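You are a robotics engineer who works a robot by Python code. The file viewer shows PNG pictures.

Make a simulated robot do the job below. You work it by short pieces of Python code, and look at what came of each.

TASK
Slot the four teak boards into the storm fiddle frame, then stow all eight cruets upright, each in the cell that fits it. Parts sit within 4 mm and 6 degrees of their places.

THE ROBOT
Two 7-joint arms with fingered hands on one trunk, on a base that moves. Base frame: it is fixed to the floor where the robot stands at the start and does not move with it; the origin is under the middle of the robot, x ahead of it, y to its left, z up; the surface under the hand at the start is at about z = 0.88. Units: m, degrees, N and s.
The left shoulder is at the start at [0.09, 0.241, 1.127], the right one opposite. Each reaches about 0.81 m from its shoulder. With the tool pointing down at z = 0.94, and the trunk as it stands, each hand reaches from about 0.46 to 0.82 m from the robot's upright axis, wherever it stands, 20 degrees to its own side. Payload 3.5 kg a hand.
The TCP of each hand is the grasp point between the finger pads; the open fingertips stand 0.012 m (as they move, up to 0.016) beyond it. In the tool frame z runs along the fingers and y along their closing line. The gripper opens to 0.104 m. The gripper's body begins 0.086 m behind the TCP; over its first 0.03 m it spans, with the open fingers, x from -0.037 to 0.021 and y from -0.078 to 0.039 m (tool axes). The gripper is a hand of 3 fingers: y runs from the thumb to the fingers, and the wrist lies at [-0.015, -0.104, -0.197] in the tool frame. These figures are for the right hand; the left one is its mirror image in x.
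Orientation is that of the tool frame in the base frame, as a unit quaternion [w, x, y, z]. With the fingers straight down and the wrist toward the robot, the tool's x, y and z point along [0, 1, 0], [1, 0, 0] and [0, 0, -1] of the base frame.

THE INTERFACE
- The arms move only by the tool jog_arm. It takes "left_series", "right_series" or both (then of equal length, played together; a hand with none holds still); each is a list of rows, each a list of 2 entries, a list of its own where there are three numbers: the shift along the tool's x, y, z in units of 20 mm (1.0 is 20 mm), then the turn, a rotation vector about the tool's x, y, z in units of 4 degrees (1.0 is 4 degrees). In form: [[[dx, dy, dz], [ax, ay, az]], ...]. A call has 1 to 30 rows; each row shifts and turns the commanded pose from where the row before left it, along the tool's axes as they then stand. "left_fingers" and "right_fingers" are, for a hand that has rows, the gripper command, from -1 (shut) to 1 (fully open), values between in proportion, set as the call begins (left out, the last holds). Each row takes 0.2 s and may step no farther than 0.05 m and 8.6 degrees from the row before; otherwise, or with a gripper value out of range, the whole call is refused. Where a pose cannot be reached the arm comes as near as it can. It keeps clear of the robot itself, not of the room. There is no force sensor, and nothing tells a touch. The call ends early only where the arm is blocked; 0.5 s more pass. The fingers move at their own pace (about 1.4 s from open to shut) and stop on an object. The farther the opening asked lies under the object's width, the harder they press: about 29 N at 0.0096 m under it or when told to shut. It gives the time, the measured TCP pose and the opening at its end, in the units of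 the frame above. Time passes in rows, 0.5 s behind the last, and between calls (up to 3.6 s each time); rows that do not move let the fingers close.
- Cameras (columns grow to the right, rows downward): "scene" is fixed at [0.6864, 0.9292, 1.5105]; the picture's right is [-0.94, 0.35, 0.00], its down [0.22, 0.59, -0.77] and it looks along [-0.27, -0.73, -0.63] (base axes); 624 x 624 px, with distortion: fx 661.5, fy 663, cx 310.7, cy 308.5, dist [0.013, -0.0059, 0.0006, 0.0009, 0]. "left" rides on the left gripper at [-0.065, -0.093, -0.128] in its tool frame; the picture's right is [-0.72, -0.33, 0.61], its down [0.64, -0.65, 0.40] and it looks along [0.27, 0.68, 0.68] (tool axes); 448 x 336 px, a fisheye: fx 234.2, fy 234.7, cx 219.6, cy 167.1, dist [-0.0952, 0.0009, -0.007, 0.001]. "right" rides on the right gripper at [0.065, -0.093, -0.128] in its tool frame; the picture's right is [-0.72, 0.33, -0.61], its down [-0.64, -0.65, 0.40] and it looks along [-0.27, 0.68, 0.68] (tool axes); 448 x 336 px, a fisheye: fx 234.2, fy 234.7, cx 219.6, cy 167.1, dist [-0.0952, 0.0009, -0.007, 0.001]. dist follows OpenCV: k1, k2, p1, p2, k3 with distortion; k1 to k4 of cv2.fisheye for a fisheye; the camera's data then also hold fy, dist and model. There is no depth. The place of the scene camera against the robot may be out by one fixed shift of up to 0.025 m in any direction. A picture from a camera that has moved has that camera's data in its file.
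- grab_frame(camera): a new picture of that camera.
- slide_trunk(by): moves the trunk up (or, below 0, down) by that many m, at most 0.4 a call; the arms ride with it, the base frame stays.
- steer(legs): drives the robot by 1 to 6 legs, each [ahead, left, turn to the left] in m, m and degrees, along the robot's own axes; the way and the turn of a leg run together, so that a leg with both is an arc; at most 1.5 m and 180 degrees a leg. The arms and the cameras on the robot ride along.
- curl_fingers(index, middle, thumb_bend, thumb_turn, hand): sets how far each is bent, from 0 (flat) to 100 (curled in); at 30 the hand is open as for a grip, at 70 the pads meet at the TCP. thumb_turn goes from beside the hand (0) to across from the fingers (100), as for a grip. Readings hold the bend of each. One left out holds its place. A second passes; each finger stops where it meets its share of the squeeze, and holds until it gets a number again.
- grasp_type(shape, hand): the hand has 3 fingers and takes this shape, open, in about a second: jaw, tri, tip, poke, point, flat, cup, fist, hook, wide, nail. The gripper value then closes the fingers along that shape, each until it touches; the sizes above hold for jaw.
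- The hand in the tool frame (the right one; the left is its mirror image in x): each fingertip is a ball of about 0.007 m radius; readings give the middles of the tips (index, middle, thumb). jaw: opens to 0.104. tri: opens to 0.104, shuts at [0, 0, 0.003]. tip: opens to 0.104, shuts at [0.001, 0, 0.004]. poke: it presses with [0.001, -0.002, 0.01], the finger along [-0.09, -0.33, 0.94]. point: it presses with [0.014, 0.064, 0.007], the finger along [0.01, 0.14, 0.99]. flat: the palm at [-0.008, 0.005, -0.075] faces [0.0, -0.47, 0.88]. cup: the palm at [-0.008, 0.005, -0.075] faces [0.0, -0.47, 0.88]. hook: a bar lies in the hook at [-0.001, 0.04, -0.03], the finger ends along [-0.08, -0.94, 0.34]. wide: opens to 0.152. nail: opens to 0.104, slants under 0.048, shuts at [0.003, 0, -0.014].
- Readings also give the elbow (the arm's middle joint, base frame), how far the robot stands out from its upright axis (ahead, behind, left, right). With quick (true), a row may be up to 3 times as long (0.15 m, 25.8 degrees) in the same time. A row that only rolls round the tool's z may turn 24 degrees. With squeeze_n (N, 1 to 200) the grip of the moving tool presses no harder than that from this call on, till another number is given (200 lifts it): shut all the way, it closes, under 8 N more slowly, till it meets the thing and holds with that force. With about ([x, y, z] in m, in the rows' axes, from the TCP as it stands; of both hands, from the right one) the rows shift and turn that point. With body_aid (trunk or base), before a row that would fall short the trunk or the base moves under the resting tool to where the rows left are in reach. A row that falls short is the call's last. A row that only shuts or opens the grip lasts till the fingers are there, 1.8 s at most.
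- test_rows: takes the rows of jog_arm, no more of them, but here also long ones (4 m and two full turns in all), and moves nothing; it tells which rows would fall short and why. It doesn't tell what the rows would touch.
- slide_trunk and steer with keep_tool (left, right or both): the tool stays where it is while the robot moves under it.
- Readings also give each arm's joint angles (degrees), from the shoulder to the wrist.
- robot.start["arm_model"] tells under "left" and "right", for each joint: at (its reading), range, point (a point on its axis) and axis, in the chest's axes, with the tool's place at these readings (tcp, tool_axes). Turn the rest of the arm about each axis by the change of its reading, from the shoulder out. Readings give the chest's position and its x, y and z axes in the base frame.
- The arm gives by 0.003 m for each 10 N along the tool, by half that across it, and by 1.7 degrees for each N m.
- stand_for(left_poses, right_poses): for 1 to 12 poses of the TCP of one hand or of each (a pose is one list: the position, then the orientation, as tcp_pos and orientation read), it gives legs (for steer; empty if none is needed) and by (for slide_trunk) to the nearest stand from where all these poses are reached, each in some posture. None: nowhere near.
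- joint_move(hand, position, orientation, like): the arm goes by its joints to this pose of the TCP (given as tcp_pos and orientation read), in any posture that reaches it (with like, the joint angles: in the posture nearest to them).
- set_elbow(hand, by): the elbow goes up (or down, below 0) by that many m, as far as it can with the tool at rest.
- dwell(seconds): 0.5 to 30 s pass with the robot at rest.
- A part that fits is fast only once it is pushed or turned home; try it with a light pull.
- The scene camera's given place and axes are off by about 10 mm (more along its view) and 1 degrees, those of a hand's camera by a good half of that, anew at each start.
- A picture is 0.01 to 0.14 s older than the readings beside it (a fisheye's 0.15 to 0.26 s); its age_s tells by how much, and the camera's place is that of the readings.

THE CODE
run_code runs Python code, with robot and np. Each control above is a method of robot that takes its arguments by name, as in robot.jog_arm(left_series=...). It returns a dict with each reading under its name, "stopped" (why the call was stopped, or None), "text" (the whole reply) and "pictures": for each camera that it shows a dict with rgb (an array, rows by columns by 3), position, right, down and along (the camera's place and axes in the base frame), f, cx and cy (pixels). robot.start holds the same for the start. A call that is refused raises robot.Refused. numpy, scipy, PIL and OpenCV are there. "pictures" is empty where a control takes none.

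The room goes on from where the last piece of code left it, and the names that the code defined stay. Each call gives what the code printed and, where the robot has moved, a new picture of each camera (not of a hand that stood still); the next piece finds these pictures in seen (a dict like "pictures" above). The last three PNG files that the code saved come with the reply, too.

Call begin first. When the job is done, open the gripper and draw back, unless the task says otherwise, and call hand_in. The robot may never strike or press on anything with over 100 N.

Request:
begin()

```text
The code runs in /workdir/runs/start0.
time_s: 0.0
left_tcp_pos: [0.3579, 0.441, 1.1923]
left_orientation: [0.0, 0.707, 0.707, 0.0]
left_grip_width: 0.1037
left_shape: jaw
left_bend: [30.0, 30.0, 30.0, 97.0]
left_fingertips: [[-0.0056, 0.0575, 0.0022], [0.0111, 0.0584, 0.0033], [0.0007, -0.0589, 0.0018]]
left_joint angles: [28.7, 94.1, 38.4, 110.9, 100.7, -106.0, 24.4]
left_elbow: [0.1011, 0.5395, 1.1733]
right_tcp_pos: [0.4054, 0.0561, 1.1858]
right_orientation: [0.0, 0.707, 0.707, 0.0]
right_grip_width: 0.1034
right_shape: jaw
right_bend: [30.0, 30.0, 30.0, 97.0]
right_fingertips: [[0.0062, 0.0581, 0.0026], [-0.0116, 0.0587, 0.003], [0.0002, -0.0592, 0.0024]]
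right_joint angles: [128.7, -0.3, -65.3, 94.8, 81.8, -115.2, 91.2]
right_elbow: [0.3516, -0.2132, 1.2758]
trunk travel left (down, up): [-0.225, 0.529]
robot x, y, heading: [0.0017, 0.0018, 0.1]
stands out: [0.482, 0.24, 0.603, 0.302]
chest position: [0.0698, -0.0, 1.1312]
chest axes: [[0.9807, 0.0, -0.1953], [0.0, 1.0, 0.0], [0.1953, 0.0, 0.9807]]
at 0 s; pictures: scene, right, left
```

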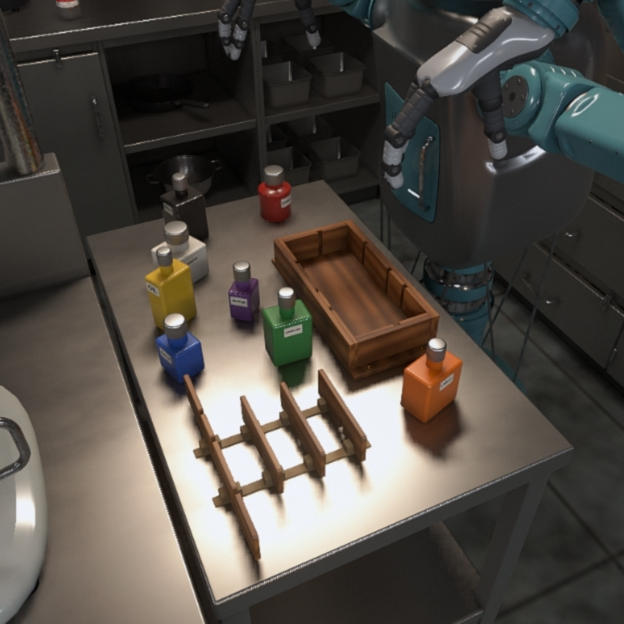

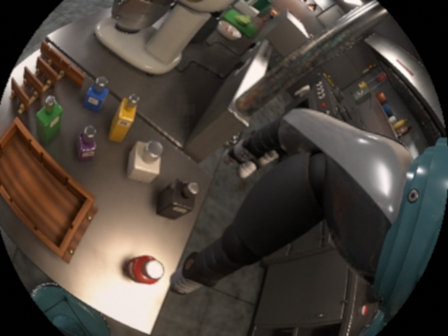

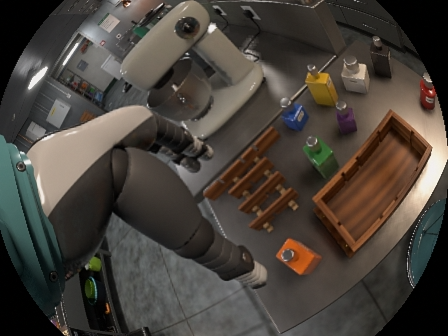

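```python
from PIL import Image
import cv2, os
print(robot.start.keys())
for k,v in robot.start['pictures'].items():
    print(k,{a:(b if a!='rgb' else b.shape) for a,b in v.items()})
print(robot.start['arm_model'])
P=robot.start['pictures']
im=Image.fromarray(P['scene']['rgb'])
im.crop((130,140,490,580)).resize((1080,1320),Image.LANCZOS).save('a.png')
Image.fromarray(P['left']['rgb']).resize((1344,1008),Image.LANCZOS).save('b.png')
Image.fromarray(P['right']['rgb']).resize((1344,1008),Image.LANCZOS).save('c.png')
print(os.getcwd())
```

```text
dict_keys(['stopped', 'text', 'time_s', 'left_tcp_pos', 'left_orientation', 'left_grip_width', 'left_shape', 'left_bend', 'left_fingertips', 'left_joint angles', 'left_elbow', 'right_tcp_pos', 'right_orientation', 'right_grip_width', 'right_shape', 'right_bend', 'right_fingertips', 'right_joint angles', 'right_elbow', 'trunk travel left (down, up)', 'robot x, y, heading', 'stands out', 'chest position', 'chest axes', 'pictures', 'arm_model'])
scene {'position': array([0.6864, 0.9292, 1.5105]), 'right': array([-0.9377,  0.3474,  0.    ]), 'down': array([ 0.2198,  0.5934, -0.7743]), 'along': array([-0.269 , -0.7261, -0.6328]), 'f': 661.5, 'cx': 310.7, 'cy': 308.5, 'fy': 663.0, 'dist': array([ 0.013 , -0.0059,  0.0006,  0.0009,  0.    ]), 'model': 'radial', 'age_s': 0.055, 'rgb': (624, 624, 3)}
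right {'position': array([0.3128, 0.1204, 1.3128]), 'right': array([ 0.3262, -0.7193,  0.6134]), 'down': array([-0.6539, -0.6402, -0.403 ]), 'along': array([ 0.6827, -0.2696, -0.6792]), 'f': 234.2, 'cx': 219.6, 'cy': 167.1, 'fy': 234.7, 'dist': array([-0.0952,  0.0009, -0.007 ,  0.001 ]), 'model': 'fisheye', 'age_s': 0.193, 'rgb': (336, 448, 3)}
left {'position': array([0.2648, 0.3763, 1.321 ]), 'right': array([-0.3275, -0.7197, -0.6121]), 'down': array([-0.6535,  0.6405, -0.4034]), 'along': array([ 0.6825,  0.2678, -0.6801]), 'f': 234.2, 'cx': 219.6, 'cy': 167.1, 'fy': 234.7, 'dist': array([-0.0952,  0.0009, -0.007 ,  0.001 ]), 'model': 'fisheye', 'age_s': 0.181, 'rgb': (336, 448, 3)}
{'left': {'at': [28.69, 94.13, 38.41, 110.92, 100.69, -106.01, 24.44], 'range': [[-66.0, 170.0], [-23.0, 147.0], [-147.0, 147.0], [2.0, 144.0], [-164.0, 164.0], [-115.0, 115.0], [-172.0, 172.0]], 'point': [[0.02, 0.1735, 0.0], [0.02, 0.2405, 0.0], [0.0169, 0.3308, 0.0057], [0.0208, 0.5401, 0.0455], [0.0574, 0.5309, 0.1311], [0.1287, 0.4556, 0.2895], [0.1698, 0.4556, 0.2529]], 'axis': [[0.0, -1.0, 0.0], [0.8773, 0.0, 0.48], [0.0345, -0.9974, -0.0631], [0.9201, 0.0564, -0.3875], [-0.3767, 0.3978, -0.8366], [-0.2759, -0.9103, -0.3087], [-0.7461, 0.0003, 0.6659]], 'slides': [False, False, False, False, False, False, False], 'tcp': [0.2697, 0.4404, 0.1164], 'tool_axes': [[0.0004, 1.0, -0.0001], [0.9808, -0.0003, 0.1951], [0.1951, -0.0001, -0.9808]]}, 'right': {'at': [128.74, -0.26, -65.31, 94.84, 81.76, -115.17, 91.17], 'range': [[-66.0, 170.0], [-23.0, 147.0], [-147.0, 147.0], [2.0, 144.0], [-164.0, 164.0], [-115.0, 115.0], [-172.0, 172.0]], 'point': [[0.02, -0.1735, 0.0], [0.02, -0.2405, 0.0], [0.0906, -0.2401, 0.0566], [0.2476, -0.2131, 0.198], [0.24, -0.1301, 0.2407], [0.1776, 0.0412, 0.2917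], [0.2187, 0.0412, 0.2551]], 'axis': [[0.0, -1.0, 0.0], [0.6258, 0.0, -0.78], [0.78, 0.0045, 0.6258], [-0.5671, -0.4177, 0.7099], [-0.3294, 0.905, 0.2693], [0.6658, 0.0203, 0.7459], [0.746, -0.0002, -0.6659]], 'slides': [False, False, False, False, False, False, False], 'tcp': [0.3185, 0.0563, 0.1186], 'tool_axes': [[0.0002, 1.0, 0.0], [0.9808, -0.0002, 0.1951], [0.1951, -0.0001, -0.9808]]}}
/workdir/runs/start0
at 0 s; pictures: a.png, b.png, c.png
```

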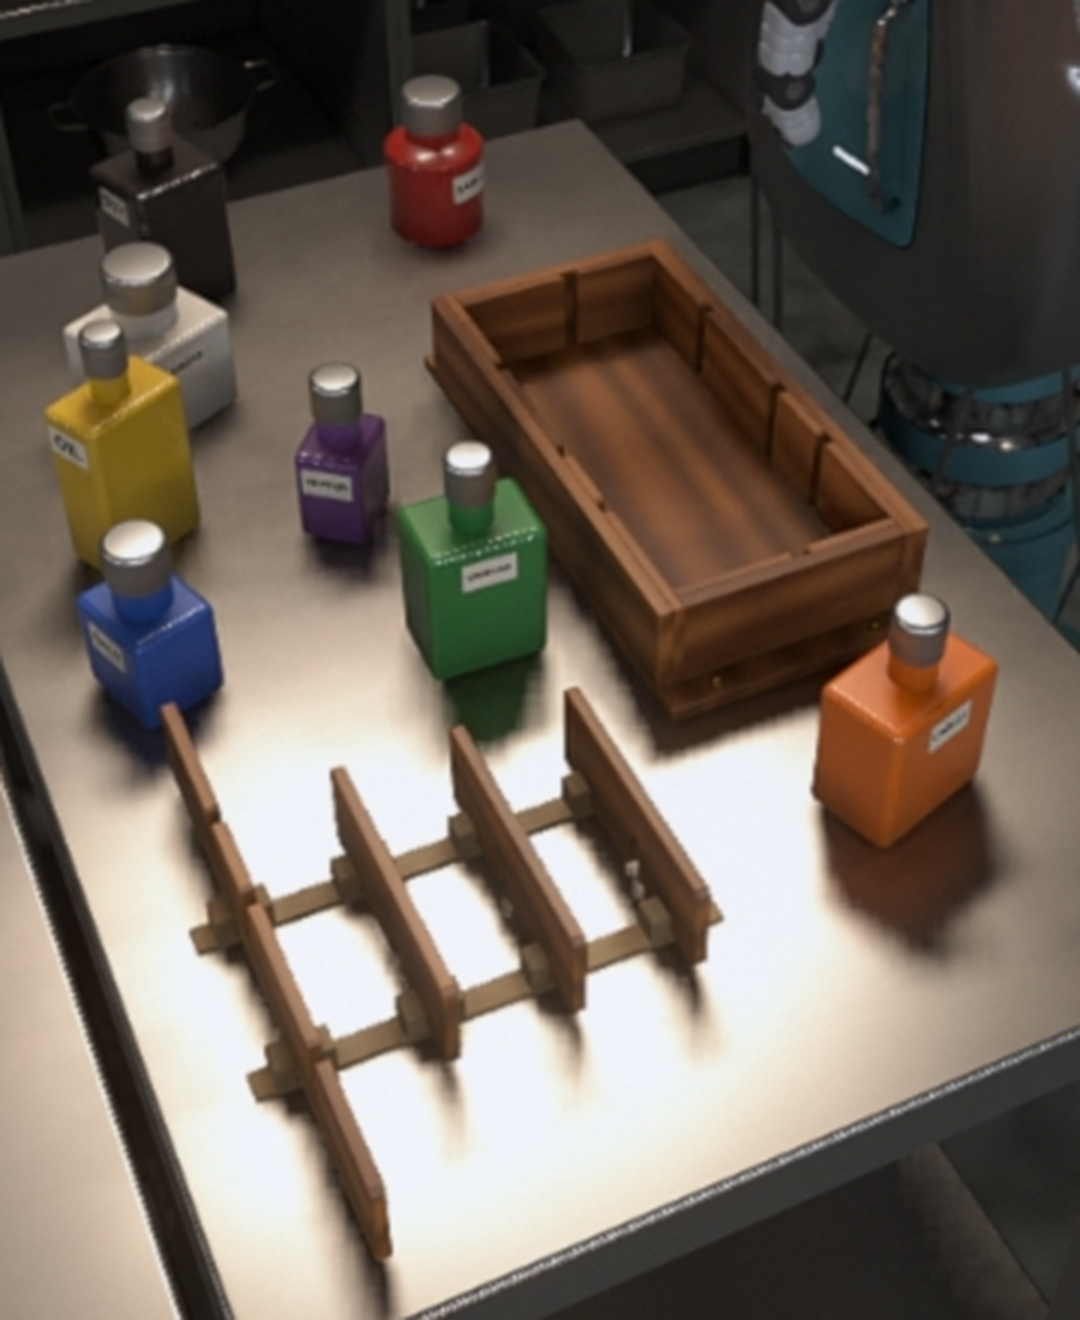

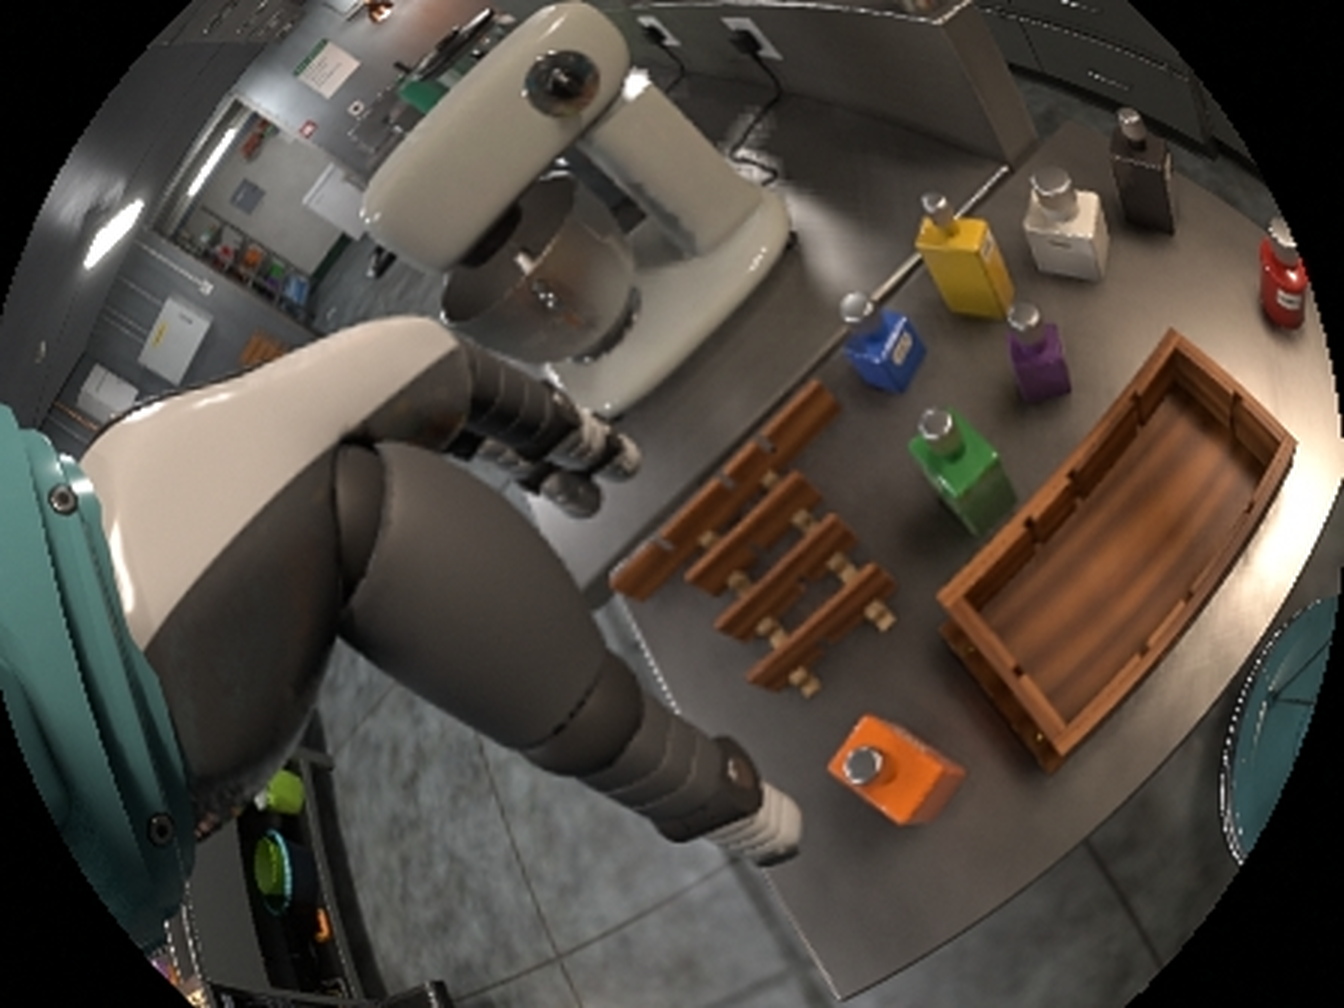

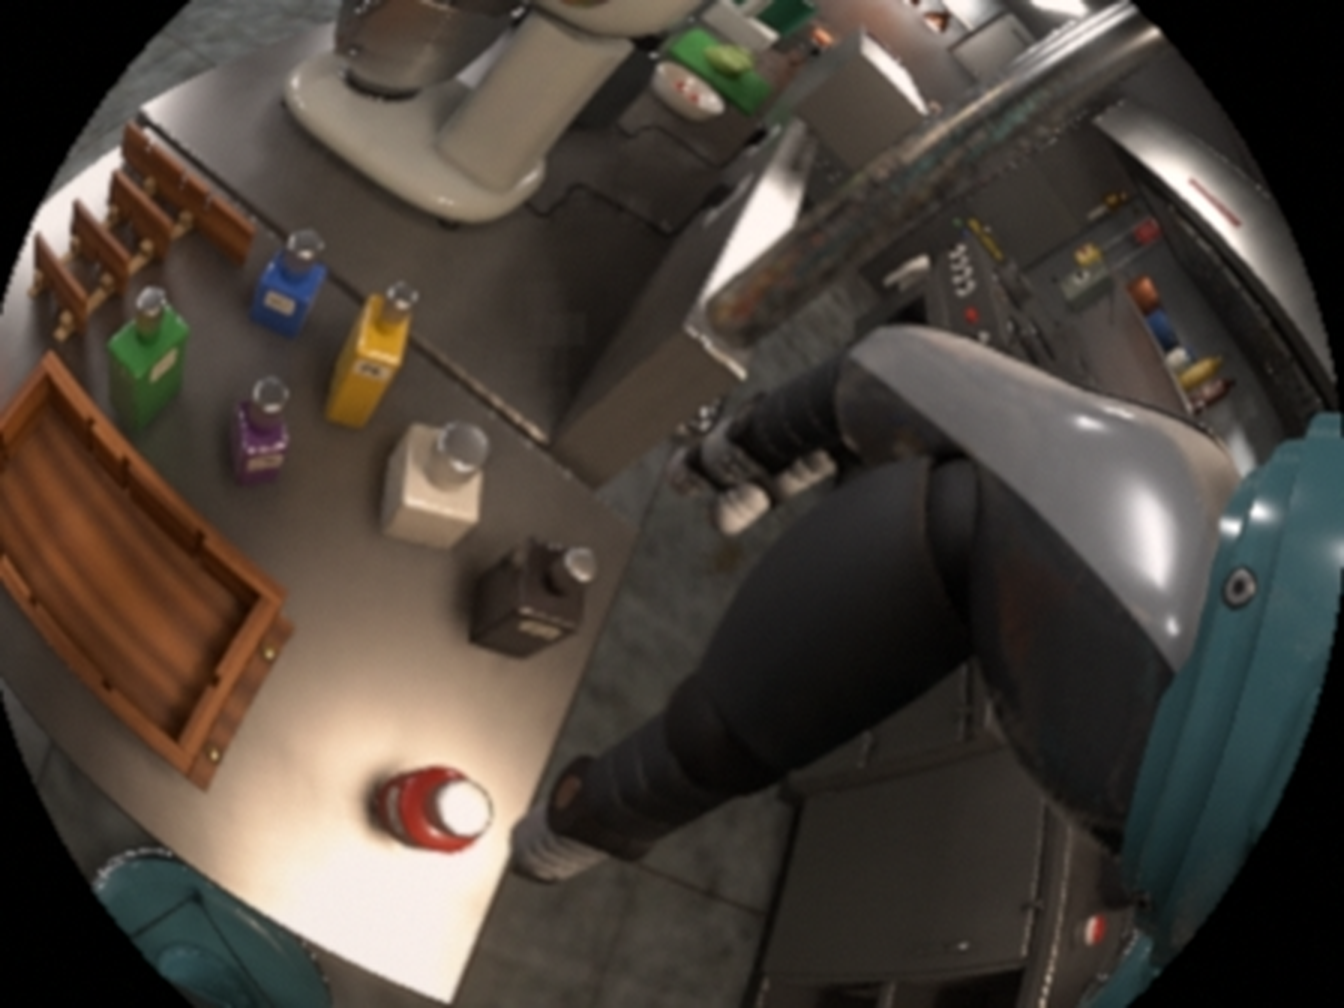

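```python
from scipy.spatial.transform import Rotation as Rot
from scipy.optimize import least_squares
from PIL import ImageDraw
import pickle,time
np.set_printoptions(precision=4,suppress=True,linewidth=160)
def camR(c):
    R=np.array([c['right'],c['down'],c['along']],float).T
    U,_,Vt=np.linalg.svd(R); return U@Vt
def proj(c,X):
    X=np.atleast_2d(np.array(X,float))
    p=(X-np.array(c['position']))@camR(c)
    d=c['dist']
    if c['model']=='fisheye':
        r=np.hypot(p[:,0],p[:,1]); th=np.arctan2(r,p[:,2])
        td=th*(1+d[0]*th**2+d[1]*th**4+d[2]*th**6+d[3]*th**8)
        s=td/np.maximum(r,1e-9)
        x=p[:,0]*s;y=p[:,1]*s
    else:
        x=p[:,0]/p[:,2];y=p[:,1]/p[:,2];r2=x*x+y*y
        k=1+d[0]*r2+d[1]*r2**2+d[4]*r2**3
        x,y=x*k+2*d[2]*x*y+d[3]*(r2+2*x*x), y*k+d[2]*(r2+2*y*y)+2*d[3]*x*y
    return np.stack([c['f']*x+c['cx'],c['fy']*y+c['cy']],1)
def ray(c,uv):
    u,v=uv; d=c['dist']
    x=(u-c['cx'])/c['f'];y=(v-c['cy'])/c['fy']
    if c['model']=='fisheye':
        td=np.hypot(x,y); th=td
        for i in range(30):
            f=th*(1+d[0]*th**2+d[1]*th**4+d[2]*th**6+d[3]*th**8)-td
            fp=1+3*d[0]*th**2+5*d[1]*th**4+7*d[2]*th**6+9*d[3]*th**8
            th-=f/fp
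        p=np.array([x/td*np.sin(th),y/td*np.sin(th),np.cos(th)])
    else:
        q=cv2.undistortPoints(np.array([[[u,v]]],float),np.array([[c['f'],0,c['cx']],[0,c['fy'],c['cy']],[0,0,1]]),np.array(d))[0,0]
        p=np.array([q[0],q[1],1]);p/=np.linalg.norm(p)
    return camR(c)@p
def onz(c,uv,z):
    r=ray(c,uv);o=np.array(c['position']);return o+r*(z-o[2])/r[2]
def tri(obs):
    A=np.zeros((3,3));b=np.zeros(3)
    for c,uv in obs:
        r=ray(c,uv);M=np.eye(3)-np.outer(r,r);A+=M;b+=M@np.array(c['position'])
    X=np.linalg.solve(A,b)
    return X,[np.round(proj(c,X)[0]-np.array(uv),1) for c,uv in obs]
S0=P['scene'];L0=P['left'];R0=P['right']
sc=lambda u,v:(130+(u+.5)/3-.5,140+(v+.5)/3-.5)
h3=lambda u,v:((u+.5)/3-.5,(v+.5)/3-.5)
caps={'red':[(431,91),(1285,232),(464,806)],'black':[(148,108),(1130,118),(576,563)],'white':[(137,261),(1051,181),(464,446)],'yellow':[(101,333),(935,203),(402,296)],'blue':[(133,540),(854,306),(304,244)],'purple':[(335,378),(1025,316),(270,394)],'green':[(469,458),(936,424),(151,300)],'orange':[(921,611),(863,765),None]}
for k,v in caps.items():
    o=[(S0,sc(*v[0])),(L0,h3(*v[1]))]+([(R0,h3(*v[2]))] if v[2] else [])
    print(k,*tri(o))
fr={'farR':[(433,300),(1172,329),(287,592)],'nearR':[(660,240),(1297,441),(188,768)],'farL':[(668,617),(940,595),(51,352)],'nearL':[(927,527),(1063,751),None]}
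for k,v in fr.items():
    o=[(S0,sc(*v[0])),(L0,h3(*v[1]))]+([(R0,h3(*v[2]))] if v[2] else [])
    print(k,*tri(o))
for uv in [(171,706),(376,1190),(338,769),(450,995),(458,730),(575,940),(572,690),(700,890)]:
    print(onz(S0,sc(*uv),0.93))
for uv in [(325,180),(86,237),(574,449),(216,602)]: print('table',onz(S0,uv,0.88))
```

```text
red [0.3988 0.015  0.9979] [array([7.6, 8.6]), array([ 0.7, -5.4]), array([ 3.2, -5. ])]
black [0.5506 0.0267 1.0165] [array([ 9.1, 12.1]), array([ 1.1, -4.1]), array([ 5.9, -5.9])]
white [0.5802 0.1182 0.9904] [array([ 8.1, 10.5]), array([ 2.3, -4. ]), array([ 4. , -5.7])]
yellow [0.6116 0.2098 1.017 ] [array([ 8.2, 10.4]), array([ 2.7, -3.8]), array([ 3.8, -5.3])]
blue [0.6219 0.3024 0.9808] [array([7.9, 8.6]), array([ 4. , -2.9]), array([ 3.1, -5.4])]
purple [0.5153 0.2277 0.9845] [array([7.4, 8.1]), array([ 3.2, -4.7]), array([ 2.5, -5.3])]
green [0.4863 0.3244 1.0049] [array([6.4, 6.9]), array([ 4.5, -4.7]), array([ 1.5, -5. ])]
orange [0.3594 0.4641 1.0097] [array([3.4, 0.8]), array([ 0.4, -2.6])]
farR [0.4442 0.1478 0.9603] [array([6.8, 7.4]), array([ 2.8, -5.1]), array([ 1.8, -5.4])]
nearR [0.3234 0.1413 0.9669] [array([4.6, 6.1]), array([ 2.6, -6.6]), array([-1.1, -4. ])]
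farL [0.4266 0.3844 0.9543] [array([2.4, 4. ]), array([ 4.7, -2.7]), array([-0.1, -3.9])]
nearL [0.3075 0.3825 0.9718] [array([2.5, 0.6]), array([ 0.2, -2.1])]
[0.6283 0.3313 0.93  ]
[0.6123 0.5726 0.93  ]
[0.5734 0.3892 0.93  ]
[0.5657 0.5081 0.93  ]
[0.5218 0.3854 0.93  ]
[0.5153 0.5009 0.93  ]
[0.4701 0.38   0.93  ]
[0.4632 0.4954 0.93  ]
table [ 0.253  -0.1595  0.88  ]
table [ 0.7159 -0.113   0.88  ]
table [0.2157 0.5625 0.88  ]
table [0.6619 0.5967 0.88  ]
at 0 s; pictures: none, as the robot has not moved
```

```python
ST=dict(robot.start)
def q2R(q): return Rot.from_quat([q[1],q[2],q[3],q[0]]).as_matrix()
def R2q(R):
    q=Rot.from_matrix(R).as_quat(); return [float(q[3]),float(q[0]),float(q[1]),float(q[2])]
RD=np.array([[0,1,0],[1,0,0],[0,0,-1.]]).T
def Rz(a): return Rot.from_euler('z',a,degrees=True).as_matrix()
def Rx(a): return Rot.from_euler('x',a,degrees=True).as_matrix()
def Ry(a): return Rot.from_euler('y',a,degrees=True).as_matrix()
def down(yaw=0): return Rz(yaw)@RD
def pose(h): return np.array(ST[h+'_tcp_pos'],float),q2R(ST[h+'_orientation'])
def upd(r):
    for k,v in r.items():
        if k not in('pictures',): ST[k]=v
    return r
def mkrows(p0,R0_,p1,R1,step=0.03,astep=6.,nmin=1):
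    rv=Rot.from_matrix(R0_.T@R1).as_rotvec()
    n=max(nmin,int(np.ceil(np.linalg.norm(p1-p0)/step)),int(np.ceil(np.degrees(np.linalg.norm(rv))/astep)))
    rows=[];R=R0_.copy()
    for i in range(n):
        d=R.T@((p1-p0)/n)
        rows.append([(d/0.02).tolist(),(np.degrees(rv/n)/4).tolist()])
        R=R@Rot.from_rotvec(rv/n).as_matrix()
    return rows
def pl(p,R): return [float(x) for x in p]+R2q(R)
poses=[pl([0.62,0.45,0.93],down(0)),pl([0.375,0.265,0.94],down(0)),pl([0.375,0.265,1.1],down(0)),pl([0.62,0.45,1.1],down(0))]
print(robot.stand_for(left_poses=poses)['text'])
for yaw in (90,-90,180):
    print(yaw,robot.stand_for(left_poses=poses+[pl([0.375,0.2,0.94],down(yaw)),pl([0.375,0.32,0.94],down(yaw)),pl([0.375,0.32,1.05],down(yaw))])['text'])
p,R=pose('left')
for yaw in (0,90,-90):
    print(robot.test_rows(left_series=mkrows(p,R,np.array([0.375,0.265,1.1]),down(yaw),0.05,8)+[[[0,0,8],[0,0,0]]])['text'])
```

```text
legs: [[0.0, 0.15, 0.0]]
by: 0.1
90 legs: [[0.0, 0.15, 0.0]]
by: 0.1
-90 legs: [[0.0, 0.15, 0.0]]
by: 0.1
180 legs: [[0.0, 0.15, 0.0]]
by: 0.1
left hand would fall short: row 5 (row 5: joint 4 at its end (1 is at the shoulder); short by 0.137 m and 0.0 degrees; the last pose is in reach with the trunk moved by 0.15 m; with body_aid the robot looks for a place from which the rows are in reach)
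left fingertips at the last pose, as now bent (base frame): [[0.433, 0.258, 0.937], [0.434, 0.275, 0.936], [0.316, 0.264, 0.938]]
every row is in reach
left fingertips at the last pose, as now bent (base frame): [[0.38, 0.322, 0.937], [0.363, 0.323, 0.936], [0.374, 0.205, 0.938]]
every row is in reach
left fingertips at the last pose, as now bent (base frame): [[0.368, 0.206, 0.937], [0.385, 0.205, 0.936], [0.374, 0.323, 0.938]]
at 0 s; pictures: scene
```

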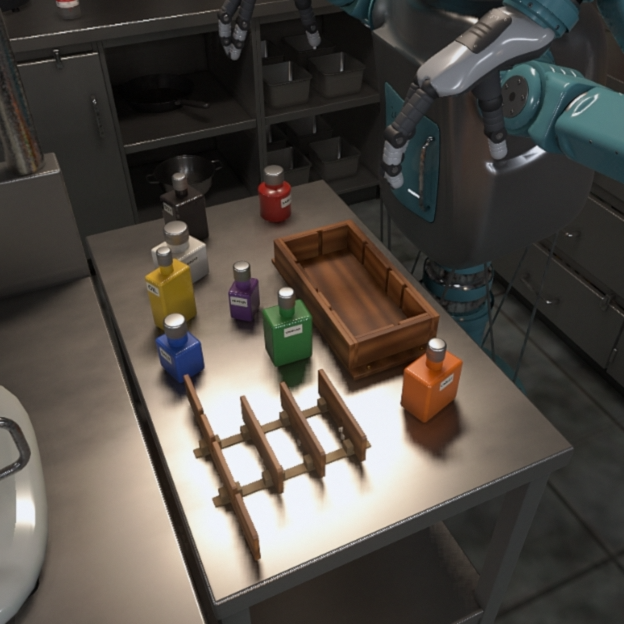

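```python
for uv in [(620,385),(560,330),(530,300),(250,215),(380,195)]: print(onz(S0,uv,0.0))
r=upd(robot.slide_trunk(by=0.1)); print(r['text'])
```

```text
[-0.7377 -0.1093  0.    ]
[-0.7243 -0.3944  0.    ]
[-0.7251 -0.5715  0.    ]
[ 0.0692 -1.4989  0.    ]
[-0.5357 -1.4598  0.    ]
time_s: 1.8
left_tcp_pos: [0.3579, 0.4398, 1.2913]
left_orientation: [0.001, 0.707, 0.707, 0.0]
left_grip_width: 0.1037
left_shape: jaw
left_bend: [30.0, 30.0, 30.0, 97.0]
left_fingertips: [[-0.0056, 0.0575, 0.0022], [0.0111, 0.0584, 0.0033], [0.0007, -0.0589, 0.0018]]
left_joint angles: [31.0, 103.7, 19.5, 107.3, 104.9, -92.3, 21.4]
left_elbow: [0.05, 0.5308, 1.3118]
right_tcp_pos: [0.4061, 0.0552, 1.2852]
right_orientation: [-0.002, 0.708, 0.707, -0.002]
right_grip_width: 0.1034
right_shape: jaw
right_bend: [30.0, 30.0, 30.0, 97.0]
right_fingertips: [[0.0062, 0.0581, 0.0026], [-0.0116, 0.0587, 0.003], [0.0002, -0.0592, 0.0024]]
right_joint angles: [120.5, -0.8, -64.4, 89.9, 76.2, -115.2, 84.9]
right_elbow: [0.3298, -0.2119, 1.362]
trunk travel left (down, up): [-0.325, 0.429]
robot x, y, heading: [0.0018, 0.0018, 0.1]
stands out: [0.483, 0.24, 0.599, 0.302]
chest position: [0.0396, 0.0003, 1.2281]
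chest axes: [[0.994, 0.0, -0.1095], [0.0001, 1.0, 0.0001], [0.1095, -0.0002, 0.994]]
at 2 s; pictures: scene, right, left
```

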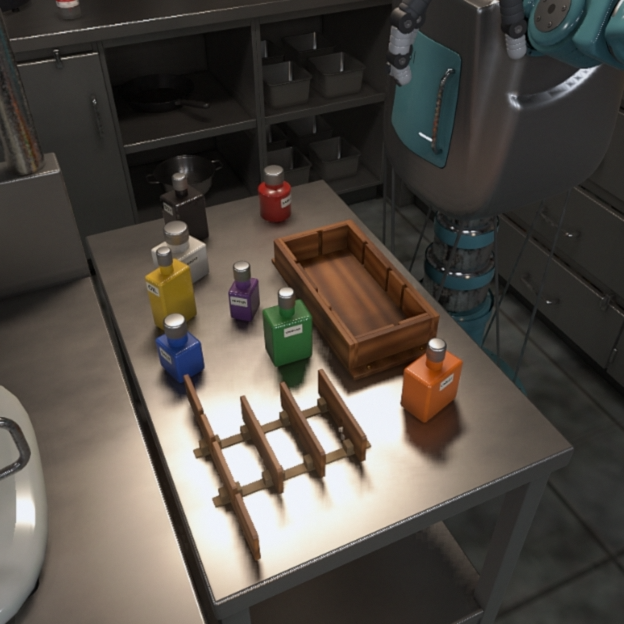

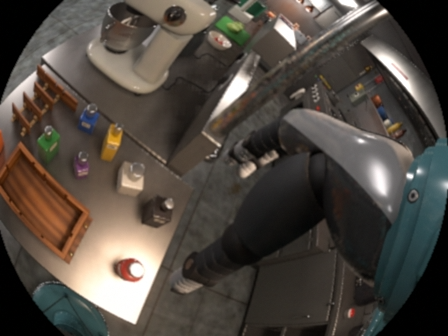

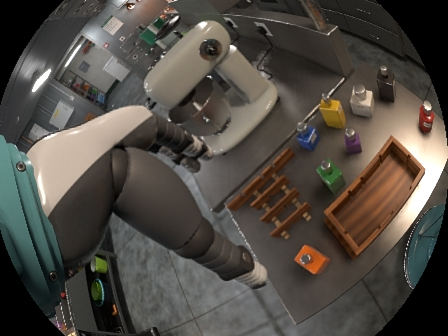

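```python
VIEWS=[]
def keep(r,tag=''):
    for k,c in r['pictures'].items():
        c=dict(c); c['name']=k; c['tag']=tag
        if k in('left','right'):
            c['tp'],c['tR']=np.array(r[k+'_tcp_pos'],float),q2R(r[k+'_orientation'])
        VIEWS.append(c)
keep(robot.start,'start')
r=upd(robot.steer(legs=[[-0.06,0.17,0]])); print(r['text'])
g=robot.grab_frame(camera='left'); print(g.keys()); print(g['text'])
```

```text
time_s: 3.9
left_tcp_pos: [0.2993, 0.6097, 1.2926]
left_orientation: [0.001, 0.707, 0.707, 0.0]
left_grip_width: 0.1037
left_shape: jaw
left_bend: [30.0, 30.0, 30.0, 97.0]
left_fingertips: [[-0.0056, 0.0575, 0.0022], [0.0111, 0.0584, 0.0033], [0.0007, -0.0589, 0.0018]]
left_joint angles: [31.1, 103.6, 19.5, 107.3, 104.8, -92.4, 21.5]
left_elbow: [-0.0107, 0.7003, 1.3116]
right_tcp_pos: [0.3475, 0.2258, 1.2863]
right_orientation: [-0.001, 0.708, 0.707, -0.002]
right_grip_width: 0.1034
right_shape: jaw
right_bend: [30.0, 30.0, 30.0, 97.0]
right_fingertips: [[0.0062, 0.0581, 0.0026], [-0.0116, 0.0587, 0.003], [0.0002, -0.0592, 0.0024]]
right_joint angles: [120.6, -0.8, -64.4, 90.0, 76.2, -115.2, 84.9]
right_elbow: [0.27, -0.0403, 1.3609]
trunk travel left (down, up): [-0.324, 0.43]
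robot x, y, heading: [-0.0593, 0.1667, -0.2]
stands out: [0.482, 0.24, 0.599, 0.303]
chest position: [-0.0181, 0.1688, 1.23]
chest axes: [[0.994, 0.0001, -0.1092], [0.0, 1.0, 0.0004], [0.1092, -0.0003, 0.994]]
dict_keys(['stopped', 'text', 'taken', 'pictures'])
taken
at 4 s; pictures: scene, right, left
```

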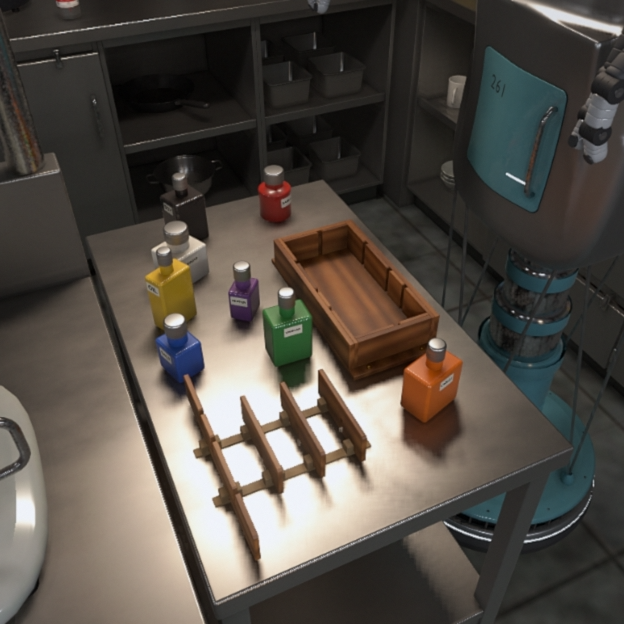

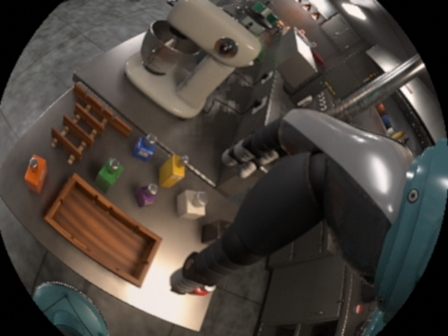

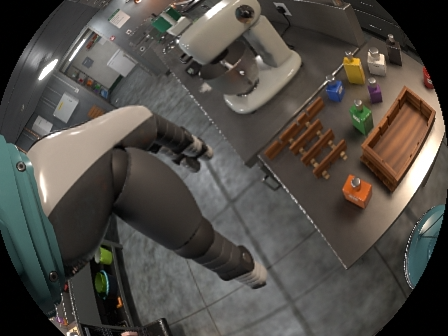

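```python
def status(h):
    p,R=pose(h)
    return f"{h} p={p} rv={np.degrees(Rot.from_matrix(R@RD.T).as_rotvec()).round(1)} w={ST[h+'_grip_width']} J={ST[h+'_joint angles']} el={ST[h+'_elbow']}"
def go(h,p1,R1=None,step=0.03,astep=6.,fingers=None,hold=0,test=True,verbose=True,**kw):
    p,R=pose(h); p1=np.array(p1,float)
    if R1 is None: R1=R
    rows=mkrows(p,R,p1,R1,step,astep)+[[[0,0,0],[0,0,0]]]*hold
    if test:
        t=robot.test_rows(**{h+'_series':rows[:30]})['text']
        if 'every row is in reach' not in t:
            print('NOT GOING:',t); raise RuntimeError('reach')
    r=None
    for i in range(0,len(rows),30):
        a={h+'_series':rows[i:i+30]}
        if fingers is not None: a[h+'_fingers']=fingers
        r=upd(robot.jog_arm(**a,**kw))
        if r['stopped']: print('STOPPED',r['stopped']); break
    pp,RR=pose(h)
    if verbose: print(status(h),'err mm',((pp-p1)*1000).round(1),'deg',np.degrees(Rot.from_matrix(RR@R1.T).as_rotvec()).round(1))
    return r
def snap(h,tag='',wait=0.5):
    r=upd(robot.dwell(seconds=wait))
    c=dict(robot.grab_frame(camera=h)['pictures'][h]); c['name']=h;c['tag']=tag
    if h!='scene': c['tp'],c['tR']=pose(h)
    VIEWS.append(c); return len(VIEWS)-1
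def show(i,fn,box=None,s=3):
    c=VIEWS[i] if isinstance(i,(int,np.integer)) else i
    im=Image.fromarray(c['rgb'])
    if box: im=im.crop(box)
    im.resize((im.width*s,im.height*s),Image.LANCZOS).save(fn)
r=go('right',[0.33,-0.15,1.25],down(0))
print(r['text'][:200], r['pictures'].keys())
r=go('left',[0.42,0.40,1.12],down(0))
i=snap('left');print(i);show(i,'a.png')
c=VIEWS[i];print(c['tR'].T@(c['position']-c['tp']),c['tR'].T@camR(c))
```

```text
right p=[ 0.3304 -0.1488  1.2481] rv=[0.2 0.1 0. ] w=0.1034 J=[126.6, 74.3, -74.6, 123.2, 93.7, -98.4, 49.1] el=[0.0878, -0.3542, 1.2909] err mm [ 0.4  1.2 -1.9] deg [0.2 0.1 0. ]
time_s: 6.9
left_tcp_pos: [0.2992, 0.6102, 1.2925]
left_orientation: [0.001, 0.707, 0.707, 0.0]
left_grip_width: 0.1037
left_shape: jaw
left_bend: [30.0, 30.0, 30.0, 97.0]
left_fingertips: [[-0.0056,  dict_keys([])
left p=[0.4186 0.4012 1.1196] rv=[-0.1 -0.1  0. ] w=0.1037 J=[-24.1, 135.7, 35.2, 123.3, 82.5, -49.3, 73.9] el=[0.1357, 0.6106, 1.4127] err mm [-1.4  1.2 -0.4] deg [-0.1 -0.1  0. ]
3
[-0.0639 -0.0916 -0.1293] [[-0.7192  0.6411  0.2678]
 [-0.3266 -0.6522  0.6841]
 [ 0.6132  0.4046  0.6785]]
at 10 s; pictures: scene, right, left, a.png
```

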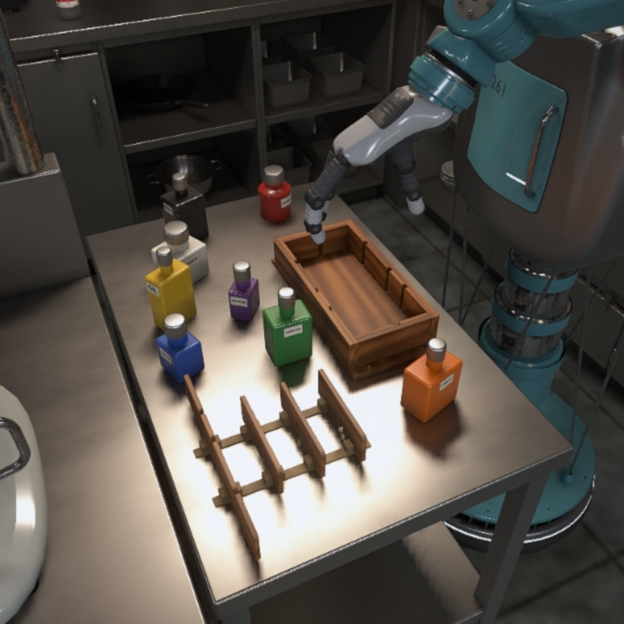

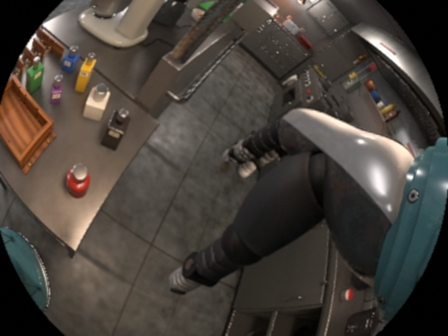

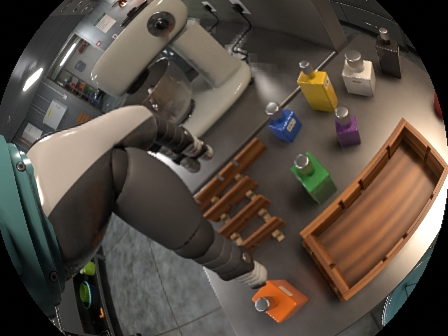

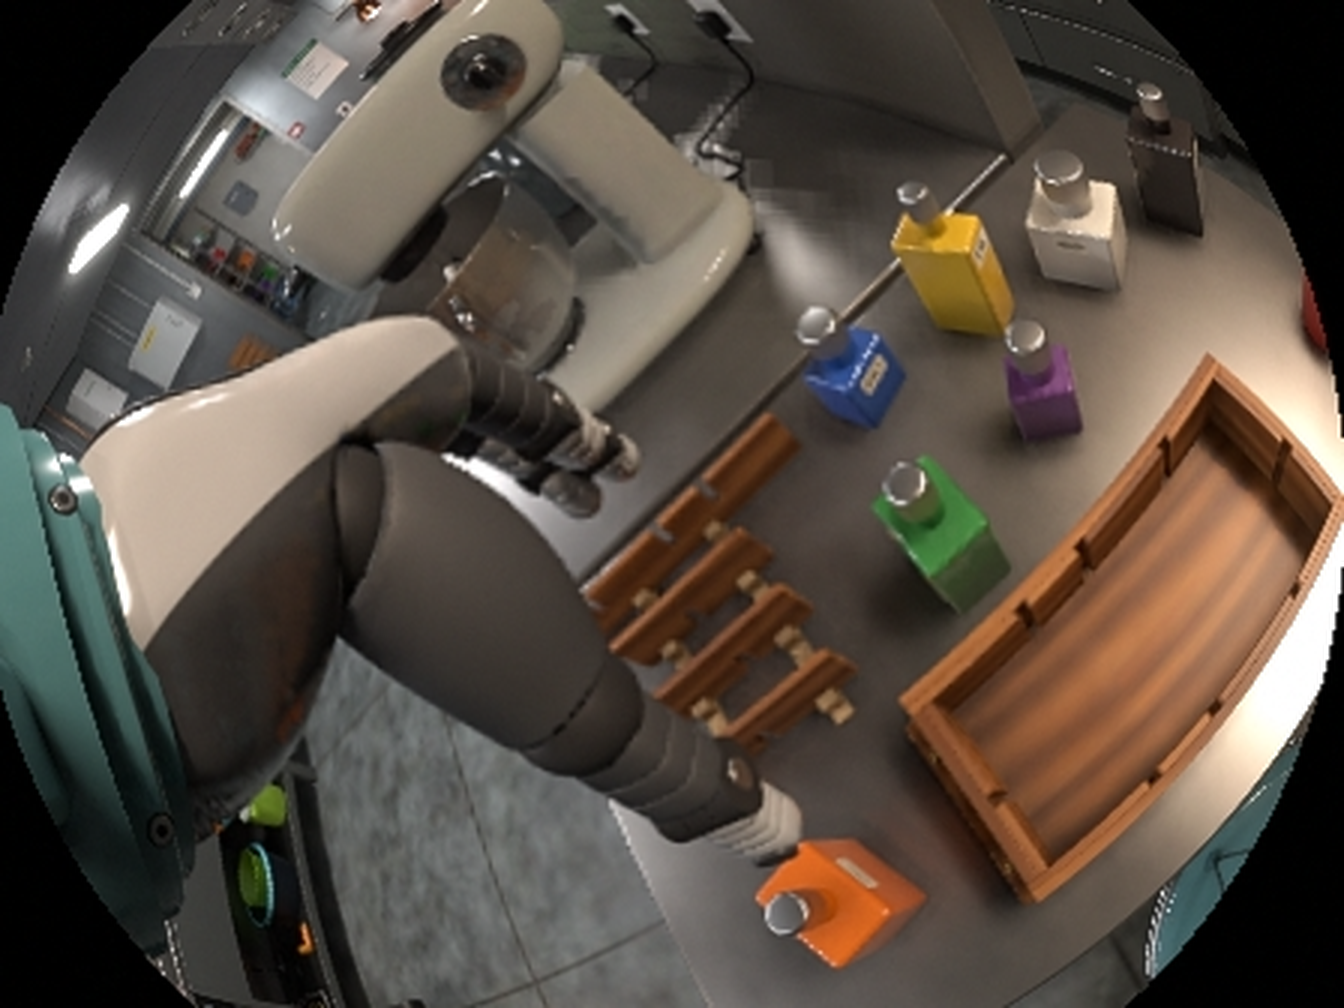

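```python
ids=[]
for p_,y_ in [([0.40,0.33,1.08],0),([0.39,0.30,1.08],-45),([0.40,0.24,1.08],-90)]:
    go('left',p_,down(y_)); ids.append(snap('left'))
print(ids)
for i,f in zip(ids,'abc'): show(i,f+'.png')
```

```text
left p=[0.4009 0.3307 1.0815] rv=[-0.1 -0.2  0. ] w=0.1037 J=[-42.5, 140.0, 53.3, 127.9, 70.0, -61.6, 92.0] el=[0.1945, 0.5874, 1.3793] err mm [0.9 0.7 1.5] deg [-0.1 -0.2  0. ]
left p=[0.3898 0.2981 1.0789] rv=[ -0.2   0.3 -44.8] w=0.1037 J=[-45.3, 133.8, 53.9, 122.0, 90.5, -38.1, 30.8] el=[0.1877, 0.6106, 1.3552] err mm [-0.2 -1.9 -1.1] deg [-0.   0.4  0.2]
left p=[0.3989 0.2404 1.0783] rv=[  0.5   0.2 -90.1] w=0.1037 J=[-62.5, 144.5, 69.7, 98.5, 129.8, -50.5, -42.0] el=[0.2456, 0.5664, 1.3148] err mm [-1.1  0.4 -1.7] deg [ 0.5 -0.2 -0.1]
[4, 5, 6]
at 17 s; pictures: scene, left, a.png, b.png, c.png
```

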